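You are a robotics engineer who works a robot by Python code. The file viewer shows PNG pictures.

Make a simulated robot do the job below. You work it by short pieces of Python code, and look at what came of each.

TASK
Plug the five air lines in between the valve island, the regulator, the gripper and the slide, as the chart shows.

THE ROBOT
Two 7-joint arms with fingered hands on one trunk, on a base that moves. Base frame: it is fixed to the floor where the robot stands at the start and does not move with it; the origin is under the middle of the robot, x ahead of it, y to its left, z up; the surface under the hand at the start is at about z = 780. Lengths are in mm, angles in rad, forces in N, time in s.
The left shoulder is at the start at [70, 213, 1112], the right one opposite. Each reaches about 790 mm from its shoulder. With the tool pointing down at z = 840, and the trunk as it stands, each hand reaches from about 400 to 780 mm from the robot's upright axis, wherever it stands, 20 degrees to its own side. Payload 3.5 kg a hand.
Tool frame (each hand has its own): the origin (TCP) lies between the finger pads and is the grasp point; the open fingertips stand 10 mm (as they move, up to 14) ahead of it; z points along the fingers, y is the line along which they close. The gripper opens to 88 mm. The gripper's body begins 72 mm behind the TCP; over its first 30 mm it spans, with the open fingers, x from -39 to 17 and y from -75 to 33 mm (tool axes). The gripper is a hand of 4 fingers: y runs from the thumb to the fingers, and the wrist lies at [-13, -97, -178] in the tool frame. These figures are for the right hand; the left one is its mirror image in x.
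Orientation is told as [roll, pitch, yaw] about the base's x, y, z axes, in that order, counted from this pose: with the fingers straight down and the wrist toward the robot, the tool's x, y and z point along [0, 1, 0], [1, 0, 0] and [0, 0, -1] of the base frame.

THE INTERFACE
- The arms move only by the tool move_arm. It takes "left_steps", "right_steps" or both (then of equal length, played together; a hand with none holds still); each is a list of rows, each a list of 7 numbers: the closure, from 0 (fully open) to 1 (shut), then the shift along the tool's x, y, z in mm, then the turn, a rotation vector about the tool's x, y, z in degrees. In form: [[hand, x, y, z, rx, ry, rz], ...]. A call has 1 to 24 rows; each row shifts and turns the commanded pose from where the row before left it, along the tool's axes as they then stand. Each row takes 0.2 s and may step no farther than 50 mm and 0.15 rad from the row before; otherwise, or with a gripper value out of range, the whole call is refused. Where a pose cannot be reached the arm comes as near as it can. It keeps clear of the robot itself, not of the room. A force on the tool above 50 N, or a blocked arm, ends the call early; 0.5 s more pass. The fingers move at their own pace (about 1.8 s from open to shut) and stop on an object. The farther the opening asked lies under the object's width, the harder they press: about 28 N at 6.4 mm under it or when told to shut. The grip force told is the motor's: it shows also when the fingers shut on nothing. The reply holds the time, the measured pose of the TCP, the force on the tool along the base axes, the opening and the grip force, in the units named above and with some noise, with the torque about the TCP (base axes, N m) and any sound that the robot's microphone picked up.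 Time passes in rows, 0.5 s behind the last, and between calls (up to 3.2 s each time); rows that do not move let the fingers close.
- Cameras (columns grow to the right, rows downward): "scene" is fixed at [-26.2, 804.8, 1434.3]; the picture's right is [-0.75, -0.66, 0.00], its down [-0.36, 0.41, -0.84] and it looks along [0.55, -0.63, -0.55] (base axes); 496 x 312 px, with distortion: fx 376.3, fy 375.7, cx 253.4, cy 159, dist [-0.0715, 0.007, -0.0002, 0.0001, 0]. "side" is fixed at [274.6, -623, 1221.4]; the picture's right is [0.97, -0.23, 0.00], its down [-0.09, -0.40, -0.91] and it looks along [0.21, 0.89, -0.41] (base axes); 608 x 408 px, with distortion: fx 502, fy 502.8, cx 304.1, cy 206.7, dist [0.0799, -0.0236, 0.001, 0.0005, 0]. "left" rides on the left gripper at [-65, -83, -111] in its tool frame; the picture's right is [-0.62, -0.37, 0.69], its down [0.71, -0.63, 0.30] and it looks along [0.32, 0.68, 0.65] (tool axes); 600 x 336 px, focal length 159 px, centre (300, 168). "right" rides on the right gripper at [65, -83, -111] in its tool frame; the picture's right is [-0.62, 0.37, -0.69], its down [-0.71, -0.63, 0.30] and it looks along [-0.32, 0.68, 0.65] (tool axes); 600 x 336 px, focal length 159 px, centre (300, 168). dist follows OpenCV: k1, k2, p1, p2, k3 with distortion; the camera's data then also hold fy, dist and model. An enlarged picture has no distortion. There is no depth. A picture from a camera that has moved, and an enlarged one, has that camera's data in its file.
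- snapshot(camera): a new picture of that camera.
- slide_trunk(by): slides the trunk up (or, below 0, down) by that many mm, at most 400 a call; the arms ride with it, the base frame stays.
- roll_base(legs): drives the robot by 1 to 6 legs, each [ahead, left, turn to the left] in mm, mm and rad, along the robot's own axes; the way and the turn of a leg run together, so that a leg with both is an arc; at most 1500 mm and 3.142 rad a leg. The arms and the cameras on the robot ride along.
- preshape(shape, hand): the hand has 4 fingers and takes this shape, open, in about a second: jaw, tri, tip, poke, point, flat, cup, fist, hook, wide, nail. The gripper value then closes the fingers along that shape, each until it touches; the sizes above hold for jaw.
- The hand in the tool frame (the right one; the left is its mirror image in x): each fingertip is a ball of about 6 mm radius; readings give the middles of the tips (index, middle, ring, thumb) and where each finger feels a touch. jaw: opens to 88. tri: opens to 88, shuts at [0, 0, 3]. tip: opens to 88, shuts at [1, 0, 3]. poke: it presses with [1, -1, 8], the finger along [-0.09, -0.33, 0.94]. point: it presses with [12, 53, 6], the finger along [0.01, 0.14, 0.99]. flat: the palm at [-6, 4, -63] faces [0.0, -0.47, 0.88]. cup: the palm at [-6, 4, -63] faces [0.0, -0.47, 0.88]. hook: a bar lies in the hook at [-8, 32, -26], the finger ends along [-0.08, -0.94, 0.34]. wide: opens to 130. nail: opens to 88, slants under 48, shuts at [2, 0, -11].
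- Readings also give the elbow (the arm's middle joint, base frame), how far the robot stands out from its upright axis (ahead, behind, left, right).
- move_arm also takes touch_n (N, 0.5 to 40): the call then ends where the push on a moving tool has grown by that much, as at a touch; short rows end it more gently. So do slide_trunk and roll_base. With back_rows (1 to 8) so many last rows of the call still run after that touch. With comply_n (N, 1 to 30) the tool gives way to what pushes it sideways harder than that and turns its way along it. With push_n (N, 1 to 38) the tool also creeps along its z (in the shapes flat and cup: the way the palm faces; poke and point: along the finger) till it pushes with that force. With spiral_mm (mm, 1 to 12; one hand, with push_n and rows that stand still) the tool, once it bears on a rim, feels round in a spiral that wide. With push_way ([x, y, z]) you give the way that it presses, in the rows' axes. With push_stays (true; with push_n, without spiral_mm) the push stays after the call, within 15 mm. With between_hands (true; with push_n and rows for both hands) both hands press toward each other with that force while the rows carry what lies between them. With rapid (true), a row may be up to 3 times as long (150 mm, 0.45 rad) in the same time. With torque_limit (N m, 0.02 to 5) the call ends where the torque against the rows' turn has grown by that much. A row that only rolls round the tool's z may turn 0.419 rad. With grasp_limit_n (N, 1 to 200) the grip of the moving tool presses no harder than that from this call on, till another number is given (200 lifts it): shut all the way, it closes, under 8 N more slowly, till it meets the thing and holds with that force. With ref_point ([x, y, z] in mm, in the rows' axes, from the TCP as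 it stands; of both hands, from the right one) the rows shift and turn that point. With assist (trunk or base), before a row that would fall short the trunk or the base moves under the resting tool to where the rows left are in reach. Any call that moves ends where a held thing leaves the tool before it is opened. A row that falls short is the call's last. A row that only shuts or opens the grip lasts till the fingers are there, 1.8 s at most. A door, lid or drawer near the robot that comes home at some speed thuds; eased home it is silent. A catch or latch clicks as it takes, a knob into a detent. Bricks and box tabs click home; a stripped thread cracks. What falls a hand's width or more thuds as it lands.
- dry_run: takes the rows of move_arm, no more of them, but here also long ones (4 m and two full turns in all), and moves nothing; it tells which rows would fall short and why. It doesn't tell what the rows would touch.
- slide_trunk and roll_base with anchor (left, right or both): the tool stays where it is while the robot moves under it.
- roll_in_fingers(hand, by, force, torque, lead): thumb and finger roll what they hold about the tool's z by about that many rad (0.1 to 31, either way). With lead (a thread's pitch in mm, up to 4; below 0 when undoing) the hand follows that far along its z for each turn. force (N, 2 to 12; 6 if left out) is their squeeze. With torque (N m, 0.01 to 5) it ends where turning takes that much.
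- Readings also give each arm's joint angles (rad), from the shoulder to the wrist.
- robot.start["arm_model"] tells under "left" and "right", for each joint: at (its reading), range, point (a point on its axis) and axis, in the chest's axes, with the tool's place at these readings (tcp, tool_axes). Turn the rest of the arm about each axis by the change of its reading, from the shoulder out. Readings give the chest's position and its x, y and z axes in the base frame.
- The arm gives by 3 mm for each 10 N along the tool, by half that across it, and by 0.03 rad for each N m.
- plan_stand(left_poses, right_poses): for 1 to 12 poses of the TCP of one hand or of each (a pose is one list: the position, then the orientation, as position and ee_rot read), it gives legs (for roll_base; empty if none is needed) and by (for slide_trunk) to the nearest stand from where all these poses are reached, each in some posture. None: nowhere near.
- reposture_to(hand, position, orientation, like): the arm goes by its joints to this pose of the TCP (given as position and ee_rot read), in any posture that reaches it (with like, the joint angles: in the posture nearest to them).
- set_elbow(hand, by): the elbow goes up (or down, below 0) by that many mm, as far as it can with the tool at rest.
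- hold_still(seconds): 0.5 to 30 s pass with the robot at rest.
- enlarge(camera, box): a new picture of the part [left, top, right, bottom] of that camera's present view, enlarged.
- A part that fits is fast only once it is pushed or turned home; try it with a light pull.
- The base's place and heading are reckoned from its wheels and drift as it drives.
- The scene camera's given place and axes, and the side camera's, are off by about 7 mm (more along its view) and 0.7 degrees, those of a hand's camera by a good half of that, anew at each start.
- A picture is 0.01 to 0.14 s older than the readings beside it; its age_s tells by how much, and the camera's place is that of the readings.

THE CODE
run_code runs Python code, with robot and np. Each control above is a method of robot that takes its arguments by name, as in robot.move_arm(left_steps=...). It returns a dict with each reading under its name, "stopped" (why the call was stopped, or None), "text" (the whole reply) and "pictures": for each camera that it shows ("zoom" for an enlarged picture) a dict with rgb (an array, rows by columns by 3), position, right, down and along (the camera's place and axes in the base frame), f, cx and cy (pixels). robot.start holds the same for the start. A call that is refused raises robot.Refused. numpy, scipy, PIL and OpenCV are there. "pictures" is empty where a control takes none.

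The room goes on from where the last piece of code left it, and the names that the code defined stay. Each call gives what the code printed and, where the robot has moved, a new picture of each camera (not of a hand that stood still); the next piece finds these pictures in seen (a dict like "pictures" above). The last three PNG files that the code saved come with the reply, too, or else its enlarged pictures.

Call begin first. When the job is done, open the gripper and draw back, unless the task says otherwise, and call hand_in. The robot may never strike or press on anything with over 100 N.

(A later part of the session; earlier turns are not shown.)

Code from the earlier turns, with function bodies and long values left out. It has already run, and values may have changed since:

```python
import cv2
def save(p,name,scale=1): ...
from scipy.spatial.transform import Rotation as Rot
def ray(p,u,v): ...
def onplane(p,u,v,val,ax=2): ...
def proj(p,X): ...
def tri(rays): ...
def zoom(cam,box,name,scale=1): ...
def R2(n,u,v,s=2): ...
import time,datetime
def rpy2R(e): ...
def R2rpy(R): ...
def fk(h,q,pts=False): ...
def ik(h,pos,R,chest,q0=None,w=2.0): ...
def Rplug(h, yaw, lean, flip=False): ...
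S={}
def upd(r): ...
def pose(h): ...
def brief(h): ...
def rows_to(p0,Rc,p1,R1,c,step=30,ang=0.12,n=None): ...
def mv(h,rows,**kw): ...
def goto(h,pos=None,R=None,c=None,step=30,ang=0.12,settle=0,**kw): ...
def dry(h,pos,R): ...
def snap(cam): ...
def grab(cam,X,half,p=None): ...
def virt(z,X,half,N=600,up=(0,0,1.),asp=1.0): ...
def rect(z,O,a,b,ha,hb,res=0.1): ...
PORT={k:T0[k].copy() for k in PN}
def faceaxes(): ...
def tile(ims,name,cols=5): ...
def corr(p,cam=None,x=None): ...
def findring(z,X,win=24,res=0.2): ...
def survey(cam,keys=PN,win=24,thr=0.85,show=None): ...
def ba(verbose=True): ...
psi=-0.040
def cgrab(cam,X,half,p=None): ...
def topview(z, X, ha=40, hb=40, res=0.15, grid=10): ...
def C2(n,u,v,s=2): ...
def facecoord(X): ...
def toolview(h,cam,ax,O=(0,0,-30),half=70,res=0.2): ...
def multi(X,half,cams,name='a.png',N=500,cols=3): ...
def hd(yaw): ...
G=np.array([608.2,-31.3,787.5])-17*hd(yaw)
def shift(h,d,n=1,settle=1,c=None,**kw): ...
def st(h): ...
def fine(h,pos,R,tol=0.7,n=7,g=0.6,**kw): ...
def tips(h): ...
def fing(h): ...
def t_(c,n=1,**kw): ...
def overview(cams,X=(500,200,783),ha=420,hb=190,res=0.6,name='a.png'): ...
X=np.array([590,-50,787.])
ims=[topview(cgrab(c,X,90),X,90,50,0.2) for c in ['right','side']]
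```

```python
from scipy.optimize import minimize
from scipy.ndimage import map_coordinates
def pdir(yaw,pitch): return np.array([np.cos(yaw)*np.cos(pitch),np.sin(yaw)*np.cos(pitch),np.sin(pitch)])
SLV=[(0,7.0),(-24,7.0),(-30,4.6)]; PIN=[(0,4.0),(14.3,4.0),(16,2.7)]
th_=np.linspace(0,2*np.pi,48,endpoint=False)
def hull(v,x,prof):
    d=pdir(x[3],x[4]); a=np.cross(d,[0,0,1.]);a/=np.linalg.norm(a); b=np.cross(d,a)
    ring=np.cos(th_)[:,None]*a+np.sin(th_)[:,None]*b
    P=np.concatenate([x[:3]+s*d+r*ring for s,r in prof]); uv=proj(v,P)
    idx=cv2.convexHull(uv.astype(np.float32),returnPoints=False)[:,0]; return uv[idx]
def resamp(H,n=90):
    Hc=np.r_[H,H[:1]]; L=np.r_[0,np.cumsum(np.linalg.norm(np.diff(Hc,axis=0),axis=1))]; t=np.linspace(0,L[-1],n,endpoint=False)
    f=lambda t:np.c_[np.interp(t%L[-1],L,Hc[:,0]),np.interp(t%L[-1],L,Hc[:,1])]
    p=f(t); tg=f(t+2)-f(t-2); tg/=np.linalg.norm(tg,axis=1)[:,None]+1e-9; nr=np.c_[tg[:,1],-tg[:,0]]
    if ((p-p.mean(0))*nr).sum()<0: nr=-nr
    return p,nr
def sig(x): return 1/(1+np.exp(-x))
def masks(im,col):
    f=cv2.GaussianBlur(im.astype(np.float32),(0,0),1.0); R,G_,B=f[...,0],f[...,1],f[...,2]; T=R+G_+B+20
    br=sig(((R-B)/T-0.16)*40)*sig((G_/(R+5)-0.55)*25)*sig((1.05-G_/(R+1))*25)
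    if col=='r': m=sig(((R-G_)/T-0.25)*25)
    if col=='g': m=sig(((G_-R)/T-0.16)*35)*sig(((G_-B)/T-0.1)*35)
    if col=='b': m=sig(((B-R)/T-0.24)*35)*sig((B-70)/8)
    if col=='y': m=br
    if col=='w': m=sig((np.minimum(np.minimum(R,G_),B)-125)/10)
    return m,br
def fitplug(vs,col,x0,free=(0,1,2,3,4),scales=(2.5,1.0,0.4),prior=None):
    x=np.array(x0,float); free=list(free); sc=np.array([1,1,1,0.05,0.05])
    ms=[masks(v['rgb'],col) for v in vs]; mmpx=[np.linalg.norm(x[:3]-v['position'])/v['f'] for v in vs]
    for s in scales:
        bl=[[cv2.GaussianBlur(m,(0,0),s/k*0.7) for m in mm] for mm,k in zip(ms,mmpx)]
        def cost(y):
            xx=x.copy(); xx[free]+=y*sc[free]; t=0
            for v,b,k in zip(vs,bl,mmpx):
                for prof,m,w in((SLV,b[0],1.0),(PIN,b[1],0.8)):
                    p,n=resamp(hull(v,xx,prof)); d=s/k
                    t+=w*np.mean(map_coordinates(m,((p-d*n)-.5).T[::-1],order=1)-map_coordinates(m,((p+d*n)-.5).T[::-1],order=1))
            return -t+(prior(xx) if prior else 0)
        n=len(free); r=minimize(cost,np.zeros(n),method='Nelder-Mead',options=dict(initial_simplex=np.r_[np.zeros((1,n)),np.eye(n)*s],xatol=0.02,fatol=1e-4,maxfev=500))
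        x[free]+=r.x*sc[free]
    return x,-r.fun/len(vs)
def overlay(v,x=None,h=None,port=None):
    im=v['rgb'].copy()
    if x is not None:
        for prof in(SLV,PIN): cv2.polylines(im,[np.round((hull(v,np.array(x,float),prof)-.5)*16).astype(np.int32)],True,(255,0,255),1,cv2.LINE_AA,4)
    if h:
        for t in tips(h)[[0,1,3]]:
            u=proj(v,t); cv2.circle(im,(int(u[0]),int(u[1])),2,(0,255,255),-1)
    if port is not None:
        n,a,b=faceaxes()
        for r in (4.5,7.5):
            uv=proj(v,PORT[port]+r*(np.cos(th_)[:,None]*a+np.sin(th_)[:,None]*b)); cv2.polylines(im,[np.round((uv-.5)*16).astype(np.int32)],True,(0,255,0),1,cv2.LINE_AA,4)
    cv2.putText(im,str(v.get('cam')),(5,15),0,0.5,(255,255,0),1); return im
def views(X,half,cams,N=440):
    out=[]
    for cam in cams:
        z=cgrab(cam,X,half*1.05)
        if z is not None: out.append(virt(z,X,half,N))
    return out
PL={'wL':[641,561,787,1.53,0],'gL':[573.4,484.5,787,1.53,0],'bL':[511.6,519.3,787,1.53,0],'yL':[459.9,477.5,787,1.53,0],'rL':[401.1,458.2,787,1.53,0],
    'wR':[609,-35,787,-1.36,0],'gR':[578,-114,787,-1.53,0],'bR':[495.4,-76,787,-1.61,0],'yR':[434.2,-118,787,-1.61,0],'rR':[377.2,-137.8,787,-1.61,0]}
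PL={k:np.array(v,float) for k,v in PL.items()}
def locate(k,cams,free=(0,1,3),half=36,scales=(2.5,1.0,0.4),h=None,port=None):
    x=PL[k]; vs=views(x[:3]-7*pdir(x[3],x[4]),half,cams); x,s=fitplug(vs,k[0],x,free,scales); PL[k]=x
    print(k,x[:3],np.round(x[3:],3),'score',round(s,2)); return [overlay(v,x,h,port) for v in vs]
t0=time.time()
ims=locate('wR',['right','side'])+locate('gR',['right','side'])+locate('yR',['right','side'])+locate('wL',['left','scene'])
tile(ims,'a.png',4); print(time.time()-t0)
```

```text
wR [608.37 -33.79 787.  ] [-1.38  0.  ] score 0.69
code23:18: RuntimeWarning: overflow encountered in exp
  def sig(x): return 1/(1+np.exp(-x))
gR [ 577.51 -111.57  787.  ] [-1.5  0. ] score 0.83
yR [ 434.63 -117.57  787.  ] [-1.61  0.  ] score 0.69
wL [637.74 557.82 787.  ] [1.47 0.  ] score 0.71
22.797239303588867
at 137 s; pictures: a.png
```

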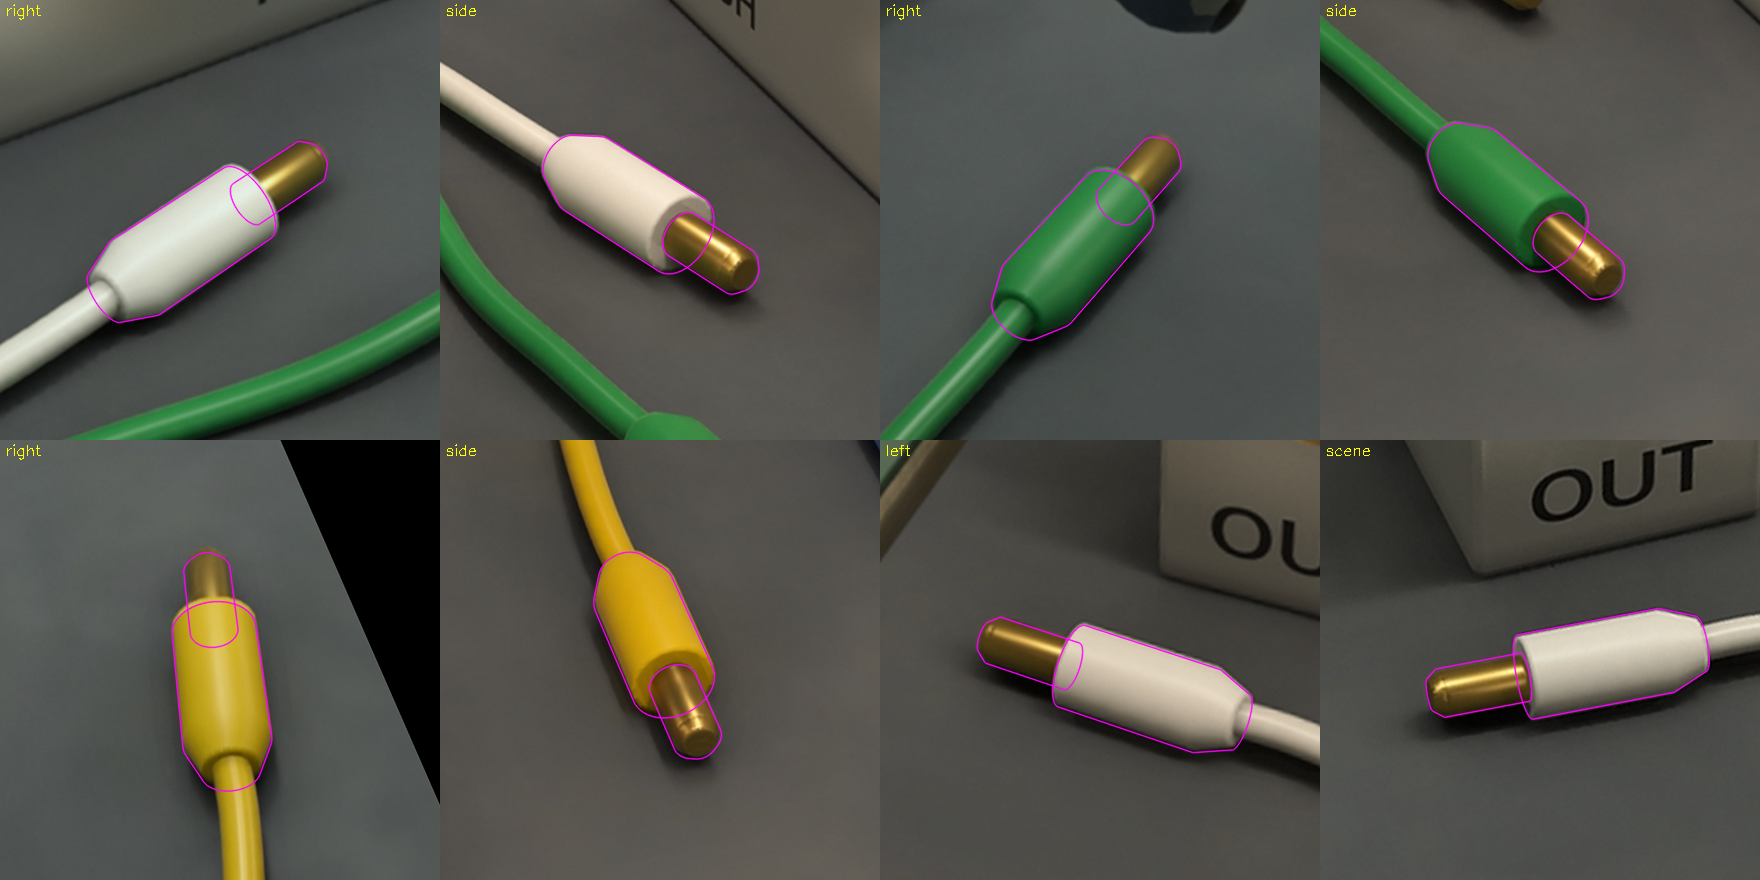

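```python
def sig(x): return 1/(1+np.exp(-np.clip(x,-40,40)))
def down_on(k,h,lean=0.25,s=-17,c=0.72,hover=60,zt=787.0,roll=0.0,dyaw=0.0):
    x=PL[k]; Rg=Rot.from_rotvec(hd(x[3])*roll).as_matrix()@Rplug(h,x[3]+dyaw,lean); G=x[:3]+s*hd(x[3]); G[2]=zt+7*np.sin(lean)
    tcp=G-Rg@np.array([0,0,3.0])
    goto(h,tcp+[0,0,hover],Rg,c=c); 
    r=goto(h,tcp+[0,0,16],Rg,step=12)
    fine(h,tcp+[0,0,16],Rg,n=3)
    r=goto(h,tcp+[0,0,4],Rg,step=5,touch_n=3)
    if not r['stopped']:
        fine(h,tcp+[0,0,4],Rg,n=4,touch_n=3)
        r=shift(h,[0,0,-8],n=8,settle=0,touch_n=2.5)
    brief(h); print('aim',tcp); fing(h); print(tips(h)[[0,1,3]])
    return G
G=down_on('gR','right')
mv('right',[[1,0,0,0,0,0,0]]*8,grasp_limit_n=7); brief('right'); fing('right')
ims=locate('gR',['right','side'],free=(0,1,2,3,4),h='right'); tile(ims,'a.png')
```

```text
STOPPED: stopped in row 6 (right hand): the force on the tool changed by as much as was asked; the commanded pose now lies on the row's line, as far along as the tool got
right t 145.9 pos [577.4, -93.5, 792.3] rot [-0.253, 0.004, 0.071] F [-0.1, 0.3, 0.3] M [-0.03, 0.02, 0.01] w 25.5 gf 0.1 stop stopped in row 6 (right hand): the force on the tool changed by as much as was asked; the commanded pose now lies on the row's line, as far along as the tool got
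aim [576.32 -93.87 791.64]
  tips [[6.8, 17.8, 3.3], [-6.8, 17.7, 2.8], [-20.6, -5.0, -47.0], [-0.3, -19.0, 1.8]] touch [[0.7, 3.2, 4.8], None, None, [-2.4, -5.2, 3.3]]
[[594.73 -86.5  787.33]
 [595.57 -99.51 791.22]
 [558.49 -95.59 790.71]]
right t 148.3 pos [577.6, -93.8, 792.3] rot [-0.253, 0.002, 0.071] F [-0.2, 0.2, 2.1] M [0.02, 0.02, 0.02] w 9.9 gf 7.2 stop None
  tips [[7.6, 9.7, 3.5], [-7.1, 7.9, 3.4], [-21.6, -3.9, -53.8], [0.4, -12.2, 2.4]] touch [[7.9, 7.2, 5.2], [-8.0, 3.4, 3.8], None, [0.0, -7.1, 4.9]]
gR [ 576.26 -112.14  788.03] [-1.53  0.02] score 0.56
at 148 s; pictures: scene, right, side, a.png
```

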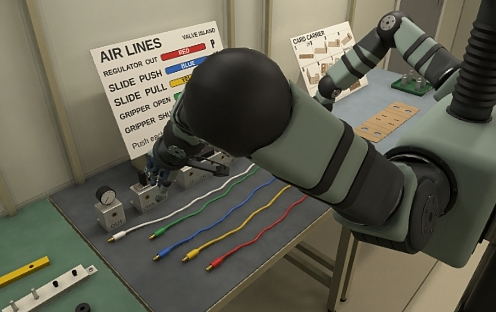

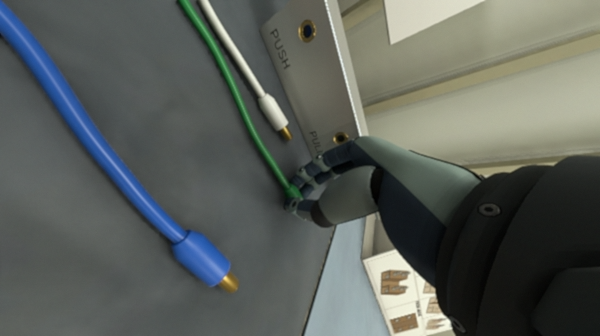

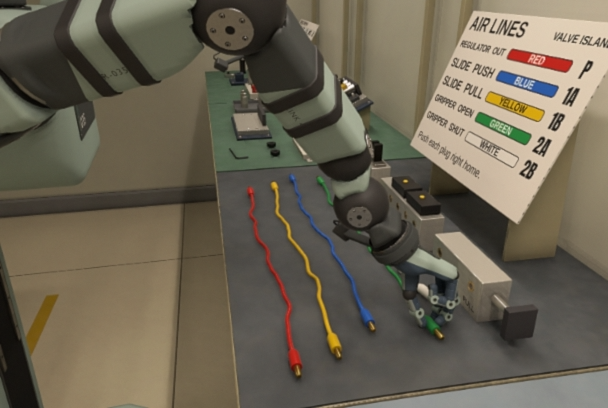

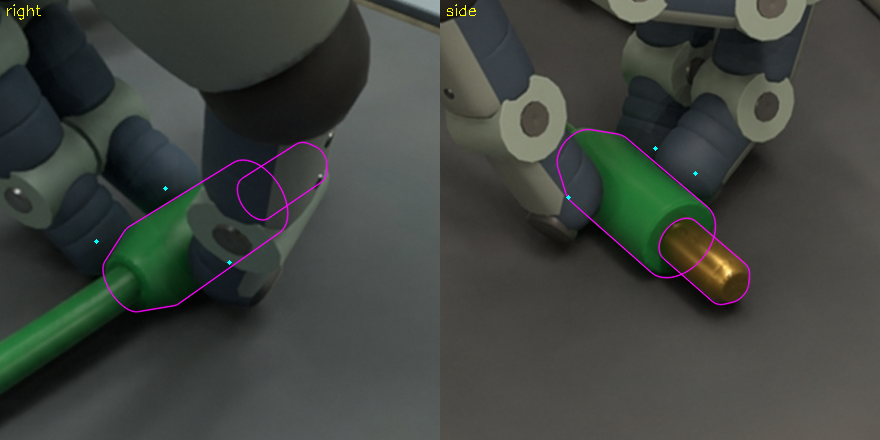

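```python
HOLD={}
def sethold(h,k):
    p,R=pose(h); x=PL[k]; HOLD[h]=(k,R.T@(x[:3]-p),R.T@pdir(x[3],x[4]))
def predict(h):
    k,o,d=HOLD[h]; p,R=pose(h); d=R@d; PL[k]=np.r_[p+R@o,np.arctan2(d[1],d[0]),np.arcsin(d[2])]; return PL[k]
def relook(h,cams,port=None,scales=(2.5,1.0,0.4),half=36):
    k=HOLD[h][0]; x0=predict(h).copy(); ims=locate(k,cams,free=(0,1,2,3,4),h=h,port=port,scales=scales,half=half); sethold(h,k)
    print('   pred',x0,' in hand',HOLD[h][1],HOLD[h][2]); return ims
sethold('right','gR'); print(HOLD)
shift('right',[0,0,35],n=5,settle=3); brief('right'); fing('right')
ims=relook('right',['right','side']); tile(ims,'a.png')
```

```text
{'right': ('gR', array([-16.55,  -2.63,   8.7 ]), array([-0.97, -0.03,  0.23]))}
STOPPED: stopped in row 4 (right hand): the held thing left the tool; the commanded pose is now the measured one
right t 149.5 pos [577.2, -93.6, 809.3] rot [-0.253, 0.004, 0.071] F [-0.5, 0.5, -0.5] M [-0.01, 0.02, 0.0] w 0.1 gf 1.5 stop stopped in row 4 (right hand): the held thing left the tool; the commanded pose is now the measured one
  tips [[7.9, 3.6, 3.3], [-8.4, 3.2, 3.3], [-20.9, -6.2, -47.1], [0.1, -6.0, 3.5]] touch [[7.9, 7.2, 5.2], [-8.0, 3.4, 3.8], None, [0.0, -7.1, 4.9]]
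gR [ 585.97 -113.71  826.61] [-2.13 -0.28] score 0.0
   pred [ 575.85 -111.94  805.03   -1.53    0.02]  in hand [-24.36   7.25 -11.62] [-0.68 -0.57  0.46]
at 150 s; pictures: scene, right, side, a.png
```

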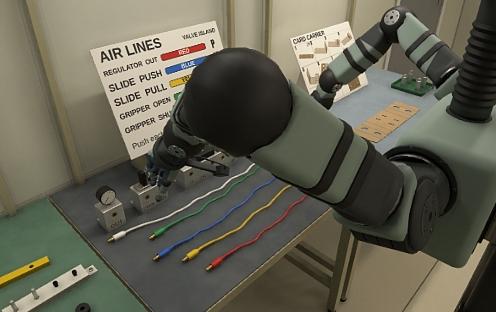

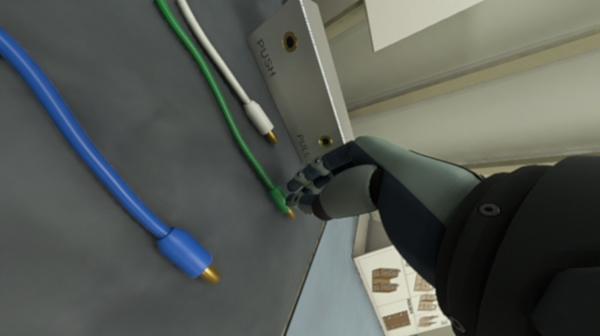

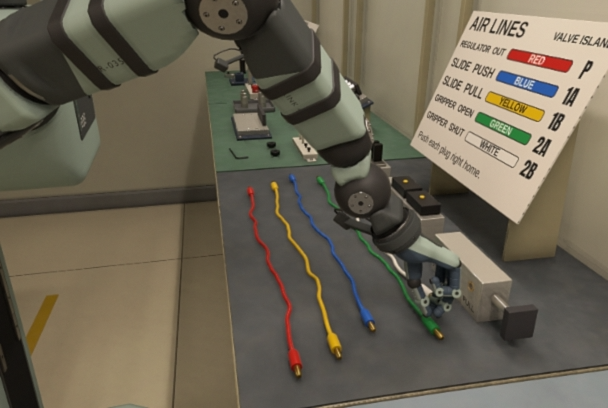

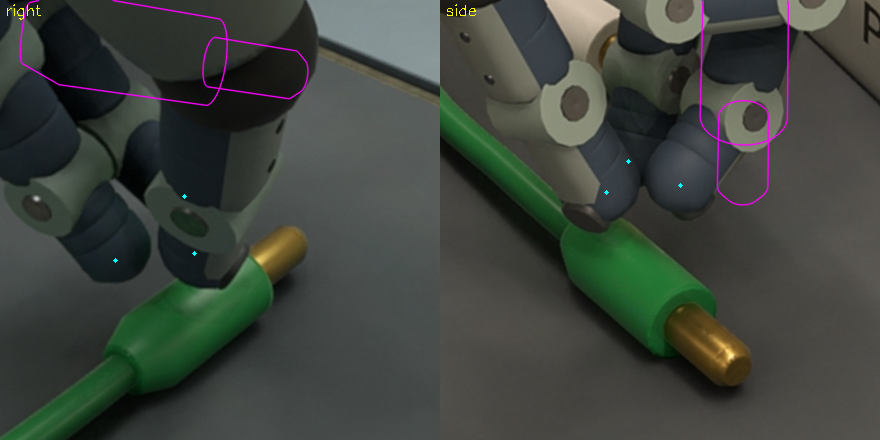

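```python
shift('right',[0,0,25],n=2,settle=0); mv('right',[[0.72,0,0,0,0,0,0]]*3)
PL['gR']=np.array([576.3,-112,787,-1.53,0]); ims=locate('gR',['right','side'])
G=down_on('gR','right',lean=0.0,s=-15.5,hover=40)
r=mv('right',[[0.72,0,0,0,0,0,0]]*6,push_n=4); brief('right'); fing('right'); print(tips('right')[[0,1,3]])
r=mv('right',[[1,0,0,0,0,0,0]]*8,grasp_limit_n=7,push_n=4); brief('right'); fing('right'); print(tips('right')[[0,1,3]])
ims+=locate('gR',['right','side'],free=(0,1,2,3,4),h='right'); sethold('right','gR'); print(HOLD); tile(ims,'a.png')
```

```text
gR [ 576.63 -110.95  787.  ] [-1.51  0.  ] score 0.86
STOPPED: stopped in row 6 (right hand): the force on the tool changed by as much as was asked; the commanded pose now lies on the row's line, as far along as the tool got
right t 158.9 pos [577.4, -95.8, 791.5] rot [0.002, 0.001, 0.061] F [0.1, -0.6, -0.2] M [-0.03, 0.01, 0.02] w 24.0 gf 0.0 stop stopped in row 6 (right hand): the force on the tool changed by as much as was asked; the commanded pose now lies on the row's line, as far along as the tool got
aim [575.69 -95.48 790.  ]
  tips [[8.2, 17.8, 3.6], [-6.5, 18.0, 2.5], [-21.1, -5.8, -47.1], [-0.4, -18.9, 3.4]] touch [[7.9, 7.2, 5.2], [-8.0, 3.4, 3.8], None, [0.0, -7.1, 4.9]]
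[[ 594.66  -86.52  787.9 ]
 [ 595.76 -101.19  788.97]
 [ 558.56  -97.34  788.12]]
right t 160.2 pos [577.2, -95.5, 789.0] rot [0.0, 0.001, 0.061] F [-0.3, -0.5, 3.6] M [0.02, 0.07, 0.0] w 25.1 gf 0.1 stop None
  tips [[8.2, 17.8, 3.6], [-6.5, 18.0, 2.5], [-21.1, -5.8, -47.1], [-1.0, -20.1, 1.7]] touch [None, [-10.9, 16.8, 9.4], None, [3.6, -21.5, 9.7]]
[[ 594.46  -86.23  785.38]
 [ 595.56 -100.89  786.48]
 [ 557.2   -97.72  787.32]]
right t 162.2 pos [577.0, -95.0, 789.4] rot [0.002, 0.001, 0.061] F [-1.6, 0.9, 3.1] M [0.01, 0.06, -0.01] w 6.6 gf 6.9 stop None
  tips [[7.6, 8.1, 2.3], [-7.2, 7.4, 3.5], [-21.4, -5.8, -52.0], [0.1, -12.7, 2.9]] touch [[7.1, 3.8, 3.1], [-7.1, 4.4, 3.0], None, [1.3, -12.4, 5.6]]
[[ 584.62  -86.92  787.11]
 [ 584.82 -101.73  785.88]
 [ 564.31  -95.67  786.51]]
gR [583.29 -97.38 775.21] [-1.55 -0.01] score 0.48
{'right': ('gR', array([-2.79,  6.15, 14.18]), array([-1.  , -0.04,  0.01]))}
at 162 s; pictures: scene, right, side, a.png
```

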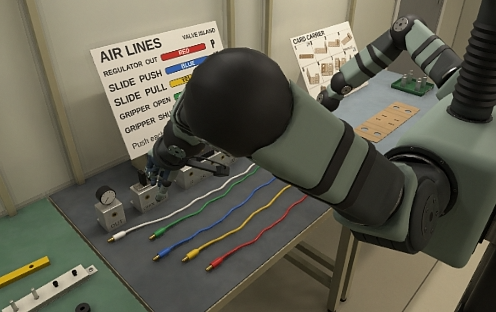

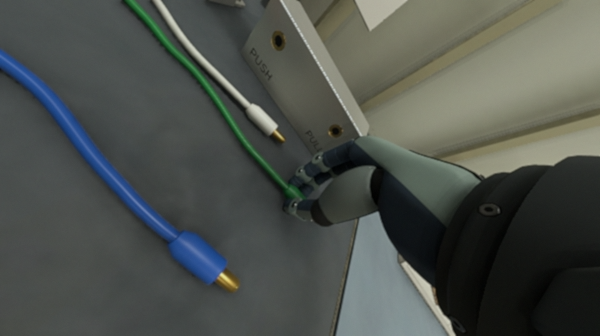

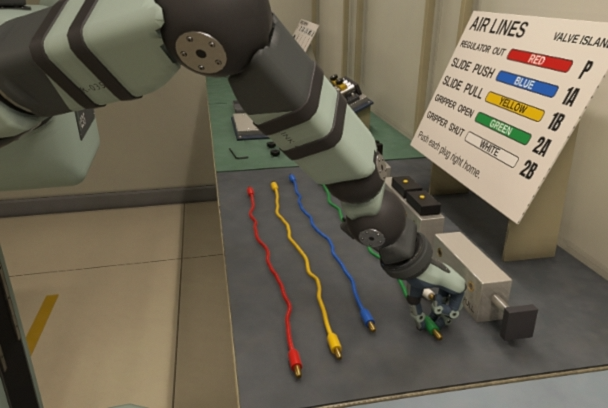

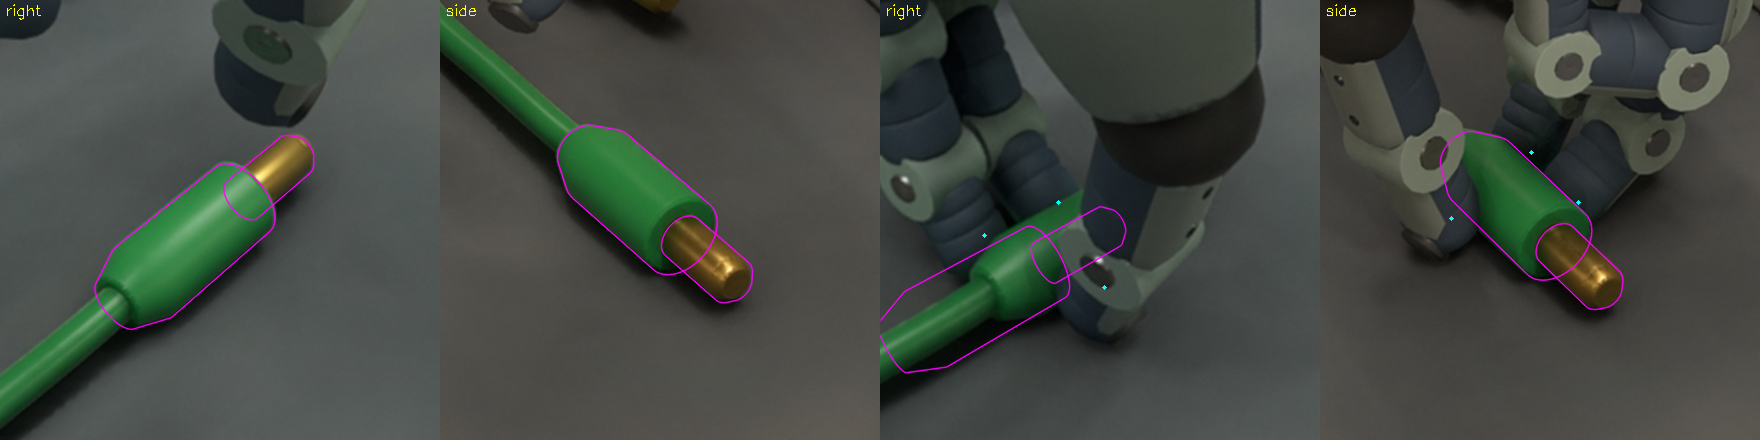

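```python
def locate(k,cams,free=(0,1,3),half=36,scales=(2.0,1.0,0.4),h=None,port=None,sp=8.0,sa=0.4):
    x0=PL[k].copy(); vs=views(x0[:3]-7*pdir(x0[3],x0[4]),half,cams)
    c0=x0[:3]-15*pdir(x0[3],x0[4])
    pr=lambda x:0.1*(np.sum((x[:3]-15*pdir(x[3],x[4])-c0)**2)/sp**2+np.sum((x[3:]-x0[3:])**2)/sa**2)
    x,s=fitplug(vs,k[0],x0,free,scales,pr); PL[k]=x; globals()['VS']=vs
    print(k,x[:3],np.round(x[3:],3),'score',round(s,2)); return [overlay(v,x,h,port) for v in vs]
def relook(h,cams,port=None,scales=(2.0,1.0,0.4),half=36,sp=4.0):
    k=HOLD[h][0]; x0=predict(h).copy(); ims=locate(k,cams,free=(0,1,2,3,4),h=h,port=port,scales=scales,half=half,sp=sp); sethold(h,k)
    print('   pred',x0,' in hand',HOLD[h][1],HOLD[h][2]); return ims
PL['gR']=np.array([575.5,-111,787.5,-1.53,0]); sethold('right','gR')
shift('right',[0,0,20],n=4,settle=0); brief('right'); fing('right')
ims=relook('right',['right','side'])
upd(robot.hold_still(seconds=3)); brief('right'); fing('right')
ims+=relook('right',['right','side']); tile(ims,'a.png')
```

```text
right t 163.5 pos [576.2, -95.8, 806.3] rot [0.002, 0.001, 0.061] F [-0.2, -0.2, -0.7] M [-0.02, 0.01, 0.02] w 6.6 gf 6.8 stop None
  tips [[7.6, 8.1, 2.3], [-7.2, 7.4, 3.5], [-21.0, -4.5, -54.6], [0.1, -12.7, 2.9]] touch [[5.7, 3.1, 2.9], [-6.6, 4.6, 2.8], None, [0.5, -9.8, 4.0]]
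gR [ 573.52 -112.62  805.09] [-1.58  0.03] score 0.55
   pred [ 574.7  -111.8   804.4    -1.53   -0.  ]  in hand [-16.63  -3.7    1.18] [-1.   -0.07 -0.04]
right t 166.5 pos [576.5, -95.6, 806.3] rot [0.002, 0.001, 0.061] F [-0.4, 0.0, 0.1] M [-0.01, 0.0, -0.01] w 6.6 gf 7.1 stop None
  tips [[7.6, 8.1, 2.3], [-7.2, 7.4, 3.5], [-21.0, -4.5, -54.6], [0.1, -12.7, 2.9]] touch [[6.2, 3.6, 2.8], [-7.5, 4.1, 2.5], None, [-0.1, -8.8, 3.9]]
gR [ 573.64 -112.6   805.38] [-1.58  0.04] score 0.55
   pred [ 573.82 -112.42  805.09   -1.58    0.03]  in hand [-16.8   -3.89   0.89] [-1.   -0.07 -0.04]
at 166 s; pictures: scene, right, side, a.png
```

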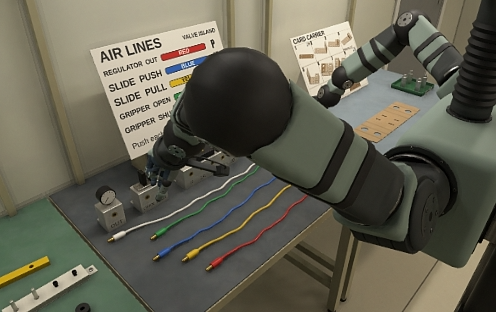

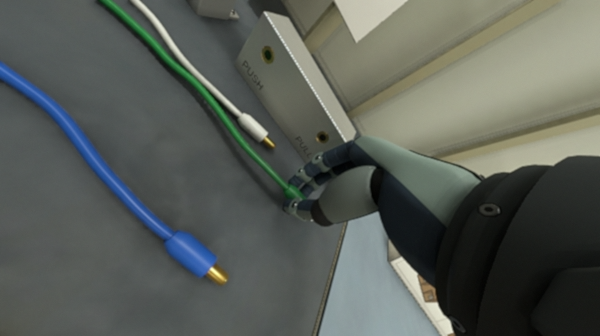

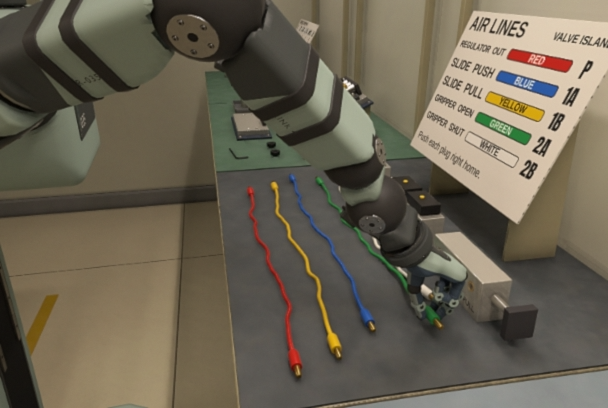

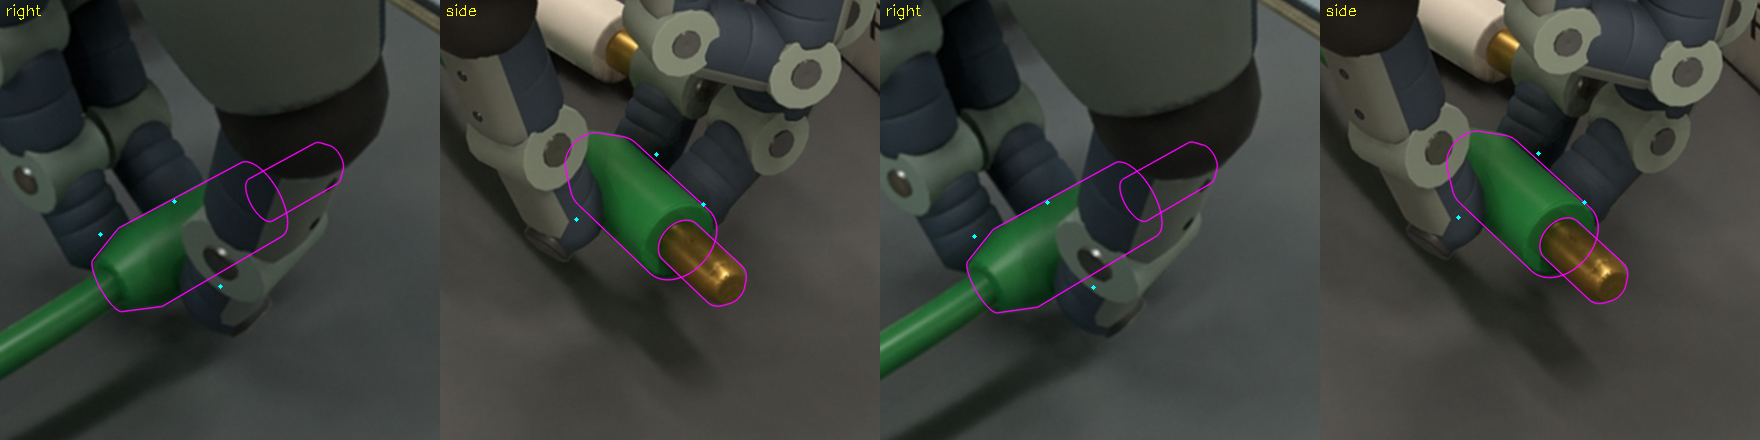

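```python
ims=[]
upd(robot.hold_still(seconds=10)); brief('right'); fing('right'); ims+=relook('right',['right','side'],scales=(1.0,0.4))
for g in [11,16]:
    mv('right',[[1,0,0,0,0,0,0]]*10,grasp_limit_n=g); brief('right'); fing('right')
    ims+=relook('right',['right','side'],scales=(1.5,0.4))
    if S['right_grip_width']<2: break
tile(ims,'a.png',4)
```

```text
right t 176.5 pos [576.5, -95.6, 806.3] rot [0.002, 0.001, 0.061] F [0.1, 1.1, -0.3] M [-0.01, -0.01, -0.01] w 7.4 gf 6.4 stop None
  tips [[7.6, 8.1, 2.3], [-7.2, 7.4, 3.5], [-21.0, -4.5, -54.6], [0.1, -12.7, 2.9]] touch [[6.5, 3.7, 2.8], [-7.0, 4.7, 1.5], None, [0.4, -9.1, 3.7]]
gR [ 573.29 -112.46  805.56] [-1.59  0.04] score 0.55
   pred [ 573.64 -112.6   805.38   -1.58    0.04]  in hand [-16.63  -4.23   0.71] [-1.   -0.08 -0.04]
right t 178.5 pos [576.5, -95.6, 806.3] rot [0.002, 0.001, 0.061] F [-0.7, 0.1, -0.3] M [0.03, -0.02, 0.01] w 7.5 gf 10.9 stop None
  tips [[7.8, 7.7, 3.2], [-7.2, 7.4, 3.5], [-21.0, -4.5, -54.6], [0.1, -12.7, 2.9]] touch [[5.6, 5.4, 3.2], [-6.6, 4.4, 2.1], None, [-1.2, -9.3, 4.0]]
gR [ 573.68 -112.76  806.15] [-1.58  0.06] score 0.54
   pred [ 573.29 -112.46  805.56   -1.59    0.04]  in hand [-16.96  -3.86   0.12] [-1.   -0.07 -0.06]
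right t 180.7 pos [576.5, -95.5, 806.3] rot [0.002, 0.001, 0.061] F [0.7, 1.1, 0.0] M [-0.01, -0.01, 0.0] w 6.6 gf 16.3 stop None
  tips [[5.8, 8.1, 3.1], [-7.6, 7.6, 3.2], [-21.0, -4.5, -54.6], [-2.2, -12.3, 3.3]] touch [[4.7, 6.2, 2.7], [-7.4, 3.0, 2.5], None, [-1.4, -8.6, 2.9]]
gR [ 573.41 -113.28  805.72] [-1.59  0.04] score 0.53
   pred [ 573.68 -112.66  806.15   -1.58    0.06]  in hand [-17.56  -4.16   0.55] [-1.   -0.08 -0.04]
at 181 s; pictures: scene, side, a.png
```

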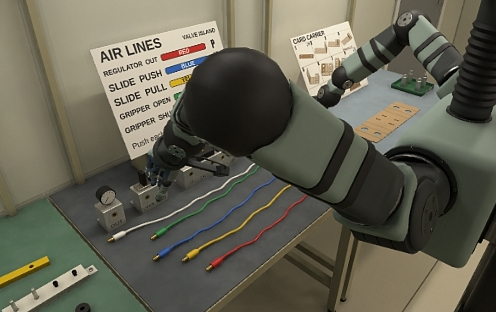

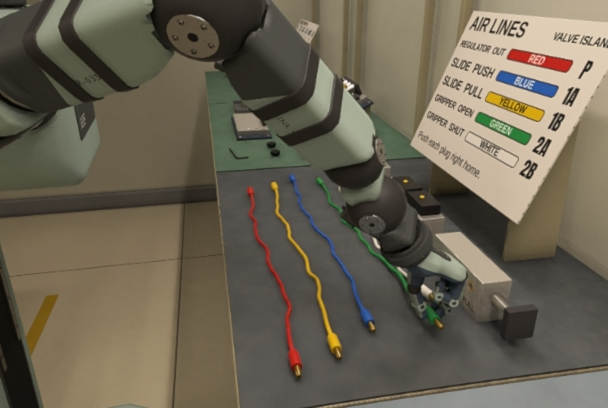

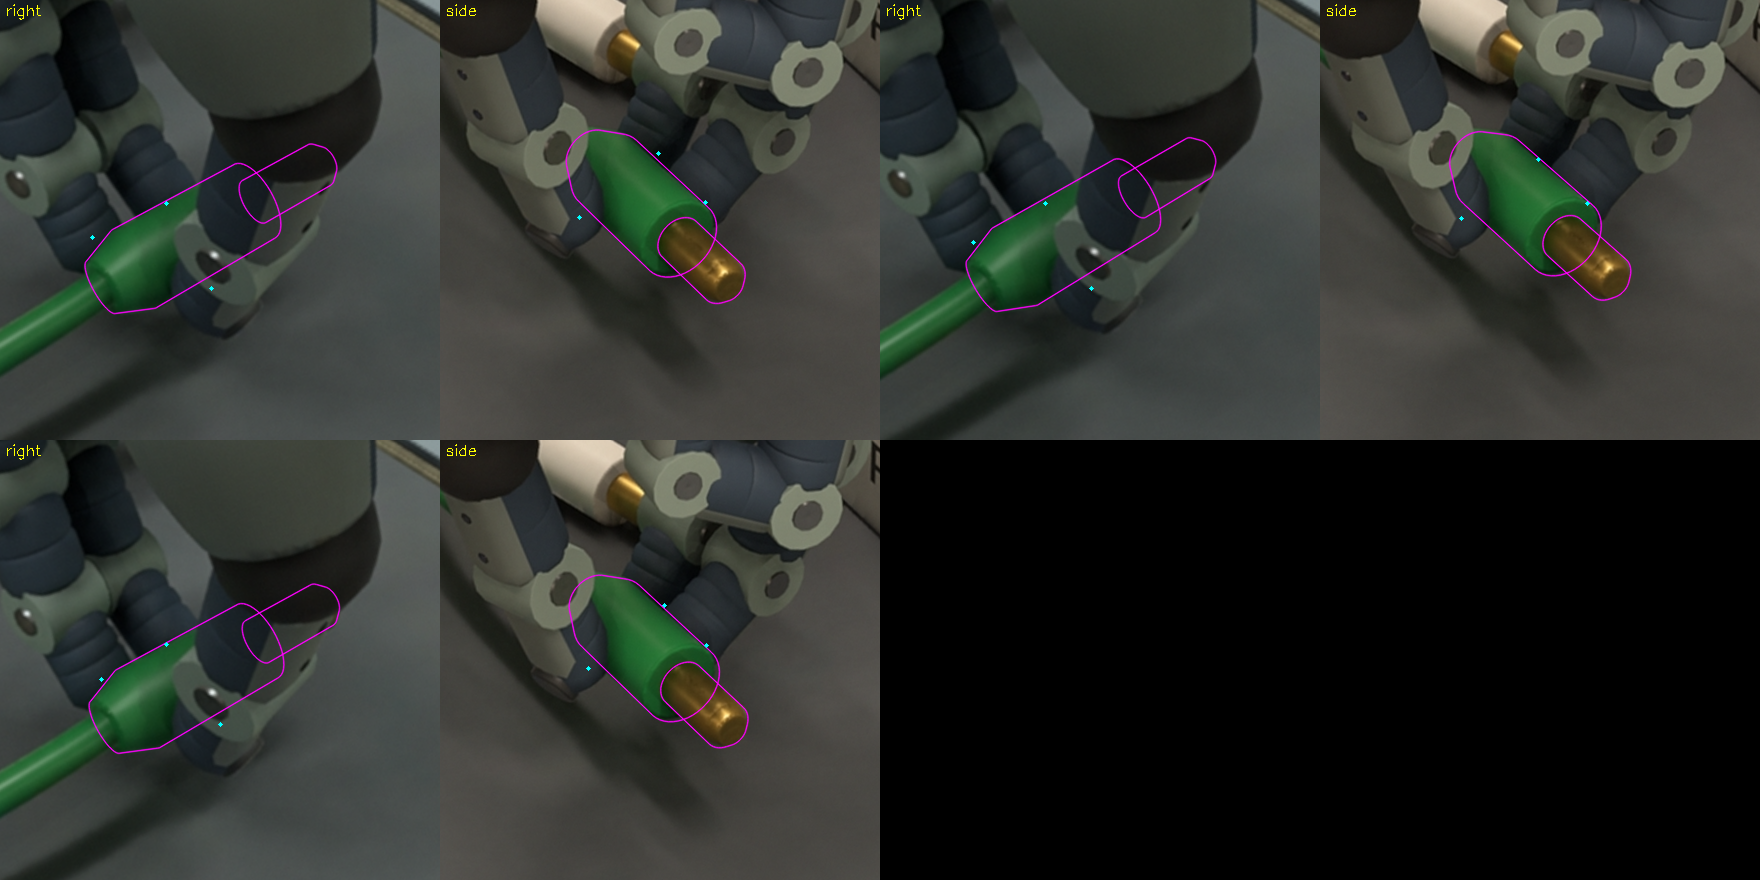

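```python
mv('right',[[1,0,0,0,0,0,0]]*2,grasp_limit_n=13)
ASG={'wR':'2B','gR':'2A','bR':'PUSH','yR':'PULL','rR':'P','wL':'SHUT','gL':'OPEN','bL':'1A','yL':'1B','rL':'OUT'}
n_,a_,b_=faceaxes()
for bx,cz in [(4,1111),(4,1040),(4,980),(44,1111),(44,1040)]:
    chest=np.array([bx,197,cz]); print('chest',chest); out=[]
    for k,p in ASG.items():
        h='right' if k[1]=='R' else 'left'
        q,e,mg=ik(h,PORT[p]-16*n_,Rplug(h,psi+(0.07 if h=='right' else -0.07),0),chest,S[h+'_joint angles'],w=0.5)
        q2,e2,mg2=ik(h,PL[k][:3]*[1,1,0]+[0,0,790]-16*hd(PL[k][3]),Rplug(h,PL[k][3],0),chest,S[h+'_joint angles'],w=0.5)
        print('  ',k,p,q,round(e,1),round(mg,2),'| pick',q2,round(e2,1),round(mg2,2))
```

```text
chest [   4  197 1111]
   wR 2B [ 1.46 -0.03  0.64  0.2  -0.   -1.29 -1.64] 0.7 0.17 | pick [ 1.77  0.64  0.86  1.5   0.49  0.21 -0.9 ] 0.0 0.97
   gR 2A [ 1.46 -0.09  0.64  0.2   0.   -1.23 -1.59] 5.1 0.16 | pick [ 1.81  0.85  0.85  1.63  0.56  0.33 -0.84] 0.0 0.88
   bR PUSH [ 1.54  0.21  0.62  0.39 -0.05 -1.3  -1.73] 0.0 0.36 | pick [ 1.85  0.93  0.84  2.    0.67  0.59 -0.66] 0.0 0.51
   yR PULL [ 1.46  0.32  0.64  0.2   0.   -1.48 -1.92] 7.3 0.16 | pick [ 1.78  1.27  0.95  2.19  0.69  0.66 -0.88] 0.0 0.32
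   rR P [ 1.46 -0.29  0.62  0.2   0.   -1.04 -1.44] 29.4 0.11 | pick [ 2.19  0.34 -0.49  2.35 -0.64  0.7  -0.74] 0.0 0.16
   wL SHUT [ 1.47  0.19  0.64  0.2  -0.   -1.42 -1.88] 15.7 0.16 | pick [ 1.75  0.74  0.76  1.2   0.37 -0.06 -1.03] 0.0 1.09
   gL OPEN [ 1.47  0.25  0.63  0.2  -0.   -1.44 -1.93] 21.3 0.16 | pick [ 1.8   0.82  0.86  1.65  0.54  0.33 -0.86] 0.0 0.86
   bL 1A [ 1.47 -0.05  0.64  0.2  -0.   -1.29 -1.69] 10.3 0.16 | pick [ 1.79  1.1   0.93  1.88  0.59  0.43 -1.  ] 0.0 0.63
   yL 1B [ 1.46 -0.11  0.64  0.2  -0.   -1.24 -1.64] 13.2 0.16 | pick [ 1.79  1.12  0.93  2.13  0.66  0.62 -0.86] 0.0 0.39
   rL OUT [ 1.48  0.39  0.61  0.2  -0.   -1.45 -2.06] 41.6 0.16 | pick [ 1.8   1.17  0.87  2.35  0.72  0.79 -0.75] 0.0 0.16
chest [   4  197 1040]
   wR 2B [ 1.71  0.07  0.61  0.52 -0.08 -1.23 -1.49] 0.0 0.47 | pick [ 1.94  0.67  0.89  1.58  0.64  0.14 -0.84] 0.0 0.83
   gR 2A [ 1.64 -0.05  0.64  0.33 -0.02 -1.28 -1.49] 0.0 0.3 | pick [ 2.    0.88  0.86  1.71  0.72  0.25 -0.78] 0.0 0.74
   bR PUSH [ 1.74  0.27  0.55  0.58 -0.17 -1.3  -1.57] 0.0 0.54 | pick [ 2.11  0.93  0.8   2.09  0.84  0.45 -0.52] 0.0 0.43
   yR PULL [ 1.59  0.32  0.61  0.2  -0.   -1.59 -1.84] 1.3 0.16 | pick [ 2.13  1.27  0.88  2.29  0.97  0.51 -0.67] 0.0 0.23
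   rR P [ 1.58 -0.29  0.63  0.2   0.   -1.15 -1.36] 23.2 0.11 | pick [ 2.43  0.15 -0.65  2.47 -0.69  0.52 -0.66] 0.0 0.05
   wL SHUT [ 1.59  0.19  0.62  0.2  -0.   -1.53 -1.81] 9.7 0.16 | pick [ 1.9   0.79  0.84  1.28  0.56 -0.08 -1.07] 0.0 0.9
   gL OPEN [ 1.59  0.26  0.61  0.2  -0.   -1.55 -1.86] 15.5 0.16 | pick [ 1.99  0.85  0.88  1.72  0.71  0.25 -0.8 ] 0.0 0.76
   bL 1A [ 1.58 -0.05  0.65  0.2  -0.   -1.41 -1.61] 4.2 0.16 | pick [ 2.01  1.13  0.94  1.96  0.81  0.34 -0.9 ] 0.0 0.55
   yL 1B [ 1.58 -0.12  0.65  0.2  -0.   -1.36 -1.56] 7.1 0.16 | pick [ 2.09  1.12  0.88  2.22  0.88  0.48 -0.67] 0.0 0.3
   rL OUT [ 1.6   0.4   0.57  0.2  -0.   -1.57 -1.99] 36.1 0.16 | pick [ 2.24  1.1   0.71  2.46  0.93  0.59 -0.45] 0.0 0.05
chest [  4 197 980]
   wR 2B [ 1.82  0.08  0.62  0.53 -0.09 -1.3  -1.43] 0.0 0.48 | pick [ 2.09  0.66  0.89  1.6   0.73  0.04 -0.81] 0.0 0.73
   gR 2A [ 1.75 -0.04  0.65  0.36 -0.03 -1.34 -1.42] 0.0 0.33 | pick [ 2.17  0.86  0.84  1.73  0.83  0.14 -0.74] 0.0 0.64
   bR PUSH [ 1.85  0.27  0.56  0.59 -0.16 -1.38 -1.52] 0.0 0.56 | pick [ 2.31  0.91  0.8   2.11  0.95  0.3  -0.45] 0.0 0.4
   yR PULL [ 1.7   0.32  0.59  0.2  -0.   -1.68 -1.78] 0.9 0.16 | pick [ 2.38  1.24  0.86  2.32  1.13  0.33 -0.55] 0.0 0.2
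   rR P [ 1.69 -0.29  0.66  0.2   0.   -1.23 -1.31] 22.6 0.12 | pick [ 2.62 -0.02 -0.77  2.51 -0.72  0.31 -0.57] 0.0 0.01
   wL SHUT [ 1.69  0.19  0.62  0.2  -0.   -1.62 -1.75] 9.2 0.16 | pick [ 2.05  0.79  0.83  1.29  0.68 -0.15 -1.06] 0.0 0.79
   gL OPEN [ 1.69  0.26  0.6   0.2  -0.   -1.64 -1.8 ] 15.0 0.16 | pick [ 2.16  0.84  0.87  1.74  0.82  0.14 -0.75] 0.0 0.65
   bL 1A [ 1.69 -0.05  0.66  0.2  -0.   -1.49 -1.55] 3.7 0.16 | pick [ 2.22  1.11  0.92  1.98  0.95  0.22 -0.82] 0.0 0.52
   yL 1B [ 1.69 -0.11  0.66  0.2  -0.   -1.44 -1.5 ] 6.6 0.16 | pick [ 2.32  1.1   0.87  2.25  1.02  0.31 -0.56] 0.0 0.27
   rL OUT [ 1.7   0.4   0.55  0.2  -0.   -1.65 -1.94] 35.9 0.16 | pick [ 2.48  1.09  0.76  2.51  1.08  0.36 -0.33] 0.0 0.01
chest [  44  197 1111]
   wR 2B [ 1.75  0.16  0.53  0.91 -0.15 -0.91 -1.53] 0.0 0.56 | pick [ 1.79  0.74  0.88  1.7   0.53  0.33 -0.89] 0.0 0.81
   gR 2A [ 1.72  0.09  0.62  0.85 -0.03 -0.91 -1.56] 0.0 0.49 | pick [ 1.81  0.97  0.89  1.81  0.6   0.44 -0.86] 0.0 0.7
   bR PUSH [ 1.77  0.31  0.3   0.89 -0.5  -1.   -1.41] 0.0 0.71 | pick [ 1.85  1.02  0.85  2.15  0.71  0.68 -0.64] 0.0 0.36
   yR PULL [ 1.69  0.48  0.36  0.72 -0.49 -1.2  -1.54] 0.0 0.69 | pick [ 1.74  1.4   0.97  2.33  0.71  0.73 -0.92] 0.0 0.19
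   rR P [ 1.46 -0.31  0.61  0.2  -0.   -1.11 -1.41] 2.9 0.1 | pick [ 2.21  0.52 -0.55  2.47 -0.76  0.75 -1.06] 0.0 0.05
   wL SHUT [ 1.63  0.33  0.48  0.63 -0.31 -1.24 -1.63] 0.0 0.59 | pick [ 1.78  0.9   0.83  1.43  0.44  0.08 -1.1 ] 0.0 1.03
   gL OPEN [ 1.59  0.36  0.55  0.51 -0.17 -1.35 -1.79] 0.0 0.48 | pick [ 1.8   0.94  0.89  1.83  0.59  0.44 -0.87] 0.0 0.68
   bL 1A [ 1.69  0.1   0.53  0.76 -0.2  -1.03 -1.52] 0.0 0.5 | pick [ 1.77  1.23  0.97  2.04  0.62  0.52 -1.03] 0.0 0.47
   yL 1B [ 1.67  0.02  0.59  0.71 -0.1  -1.01 -1.54] 0.0 0.43 | pick [ 1.77  1.23  0.94  2.27  0.69  0.71 -0.87] 0.0 0.24
   rL OUT [ 1.46  0.42  0.61  0.2  -0.   -1.55 -2.07] 15.6 0.16 | pick [ 1.83  1.25  0.8   2.48  0.7   0.89 -0.77] 0.0 0.03
chest [  44  197 1040]
   wR 2B [ 1.91  0.19  0.56  1.   -0.09 -0.98 -1.49] 0.0 0.6 | pick [ 1.98  0.77  0.91  1.78  0.69  0.25 -0.81] 0.0 0.74
   gR 2A [ 1.87  0.12  0.66  0.94  0.03 -0.96 -1.53] 0.0 0.52 | pick [ 2.04  0.99  0.88  1.89  0.78  0.34 -0.76] 0.0 0.62
   bR PUSH [ 1.94  0.33  0.29  0.97 -0.52 -1.06 -1.33] 0.0 0.73 | pick [ 2.17  1.    0.77  2.25  0.89  0.52 -0.45] 0.0 0.26
   yR PULL [ 1.87  0.5   0.31  0.82 -0.54 -1.26 -1.43] 0.0 0.75 | pick [ 2.15  1.39  0.9   2.44  1.07  0.56 -0.63] 0.0 0.08
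   rR P [ 1.69 -0.23  0.64  0.45 -0.03 -1.1  -1.31] 0.0 0.17 | pick [ 2.6   0.42 -0.64  2.51 -0.48  0.46 -0.83] 16.2 0.0
   wL SHUT [ 1.81  0.35  0.43  0.73 -0.41 -1.28 -1.48] 0.0 0.69 | pick [ 1.94  0.95  0.9   1.5   0.64  0.05 -1.1 ] 0.0 0.83
   gL OPEN [ 1.77  0.4   0.48  0.64 -0.29 -1.38 -1.63] 0.0 0.61 | pick [ 2.02  0.96  0.89  1.91  0.77  0.34 -0.77] 0.0 0.61
   bL 1A [ 1.85  0.13  0.54  0.86 -0.2  -1.07 -1.45] 0.0 0.53 | pick [ 2.03  1.26  0.97  2.12  0.88  0.41 -0.88] 0.0 0.39
   yL 1B [ 1.83  0.06  0.62  0.82 -0.08 -1.06 -1.49] 0.0 0.46 | pick [ 2.15  1.2   0.84  2.37  0.95  0.54 -0.61] 0.0 0.14
   rL OUT [ 1.59  0.42  0.57  0.2  -0.   -1.67 -2.  ] 9.7 0.16 | pick [ 2.13 -0.4  -0.89  2.51 -1.2   0.54 -0.49] 19.9 0.0
at 182 s; pictures: scene, side
```

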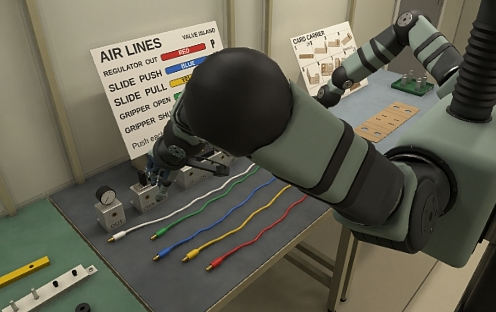

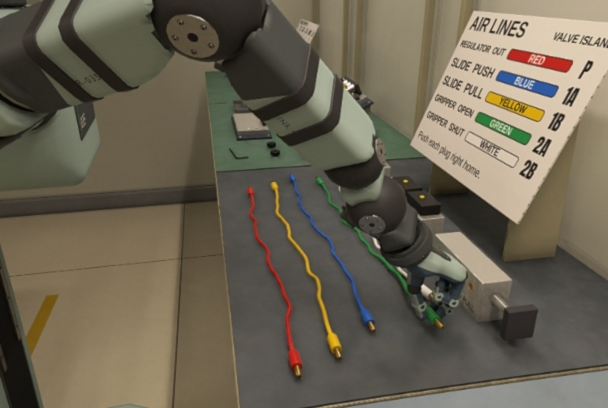

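```python
def pick(k,h,cams,lean=0.0,s=-16,hover=50,c=0.72,g=13,**kw):
    G=down_on(k,h,lean=lean,s=s,hover=hover,c=c,**kw)
    mv(h,[[c,0,0,0,0,0,0]]*6,push_n=4); brief(h)
    mv(h,[[1,0,0,0,0,0,0]]*8,grasp_limit_n=7,push_n=4); brief(h); fing(h); print(tips(h)[[0,1,3]])
    sethold(h,k)
    shift(h,[0,0,16],n=4,settle=0)
    mv(h,[[1,0,0,0,0,0,0]]*4,grasp_limit_n=g); brief(h); fing(h)
    sg=-1 if h=='right' else 1
    HOLD[h]=(k,np.array([sg*abs(s),-3.0,1.0]),np.array([sg*1.0,-0.05,0.0]))
    return relook(h,cams)
goto('left',[540,500,900],Rplug('left',1.3,0.0),c=0.72,settle=2)
ims=locate('gL',['left','scene'],scales=(4,2,1,0.4)); tile(ims,'a.png')
```

```text
gL [569.82 481.94 787.  ] [1.59 0.  ] score 0.83
at 183 s; pictures: scene, left, side, a.png
```

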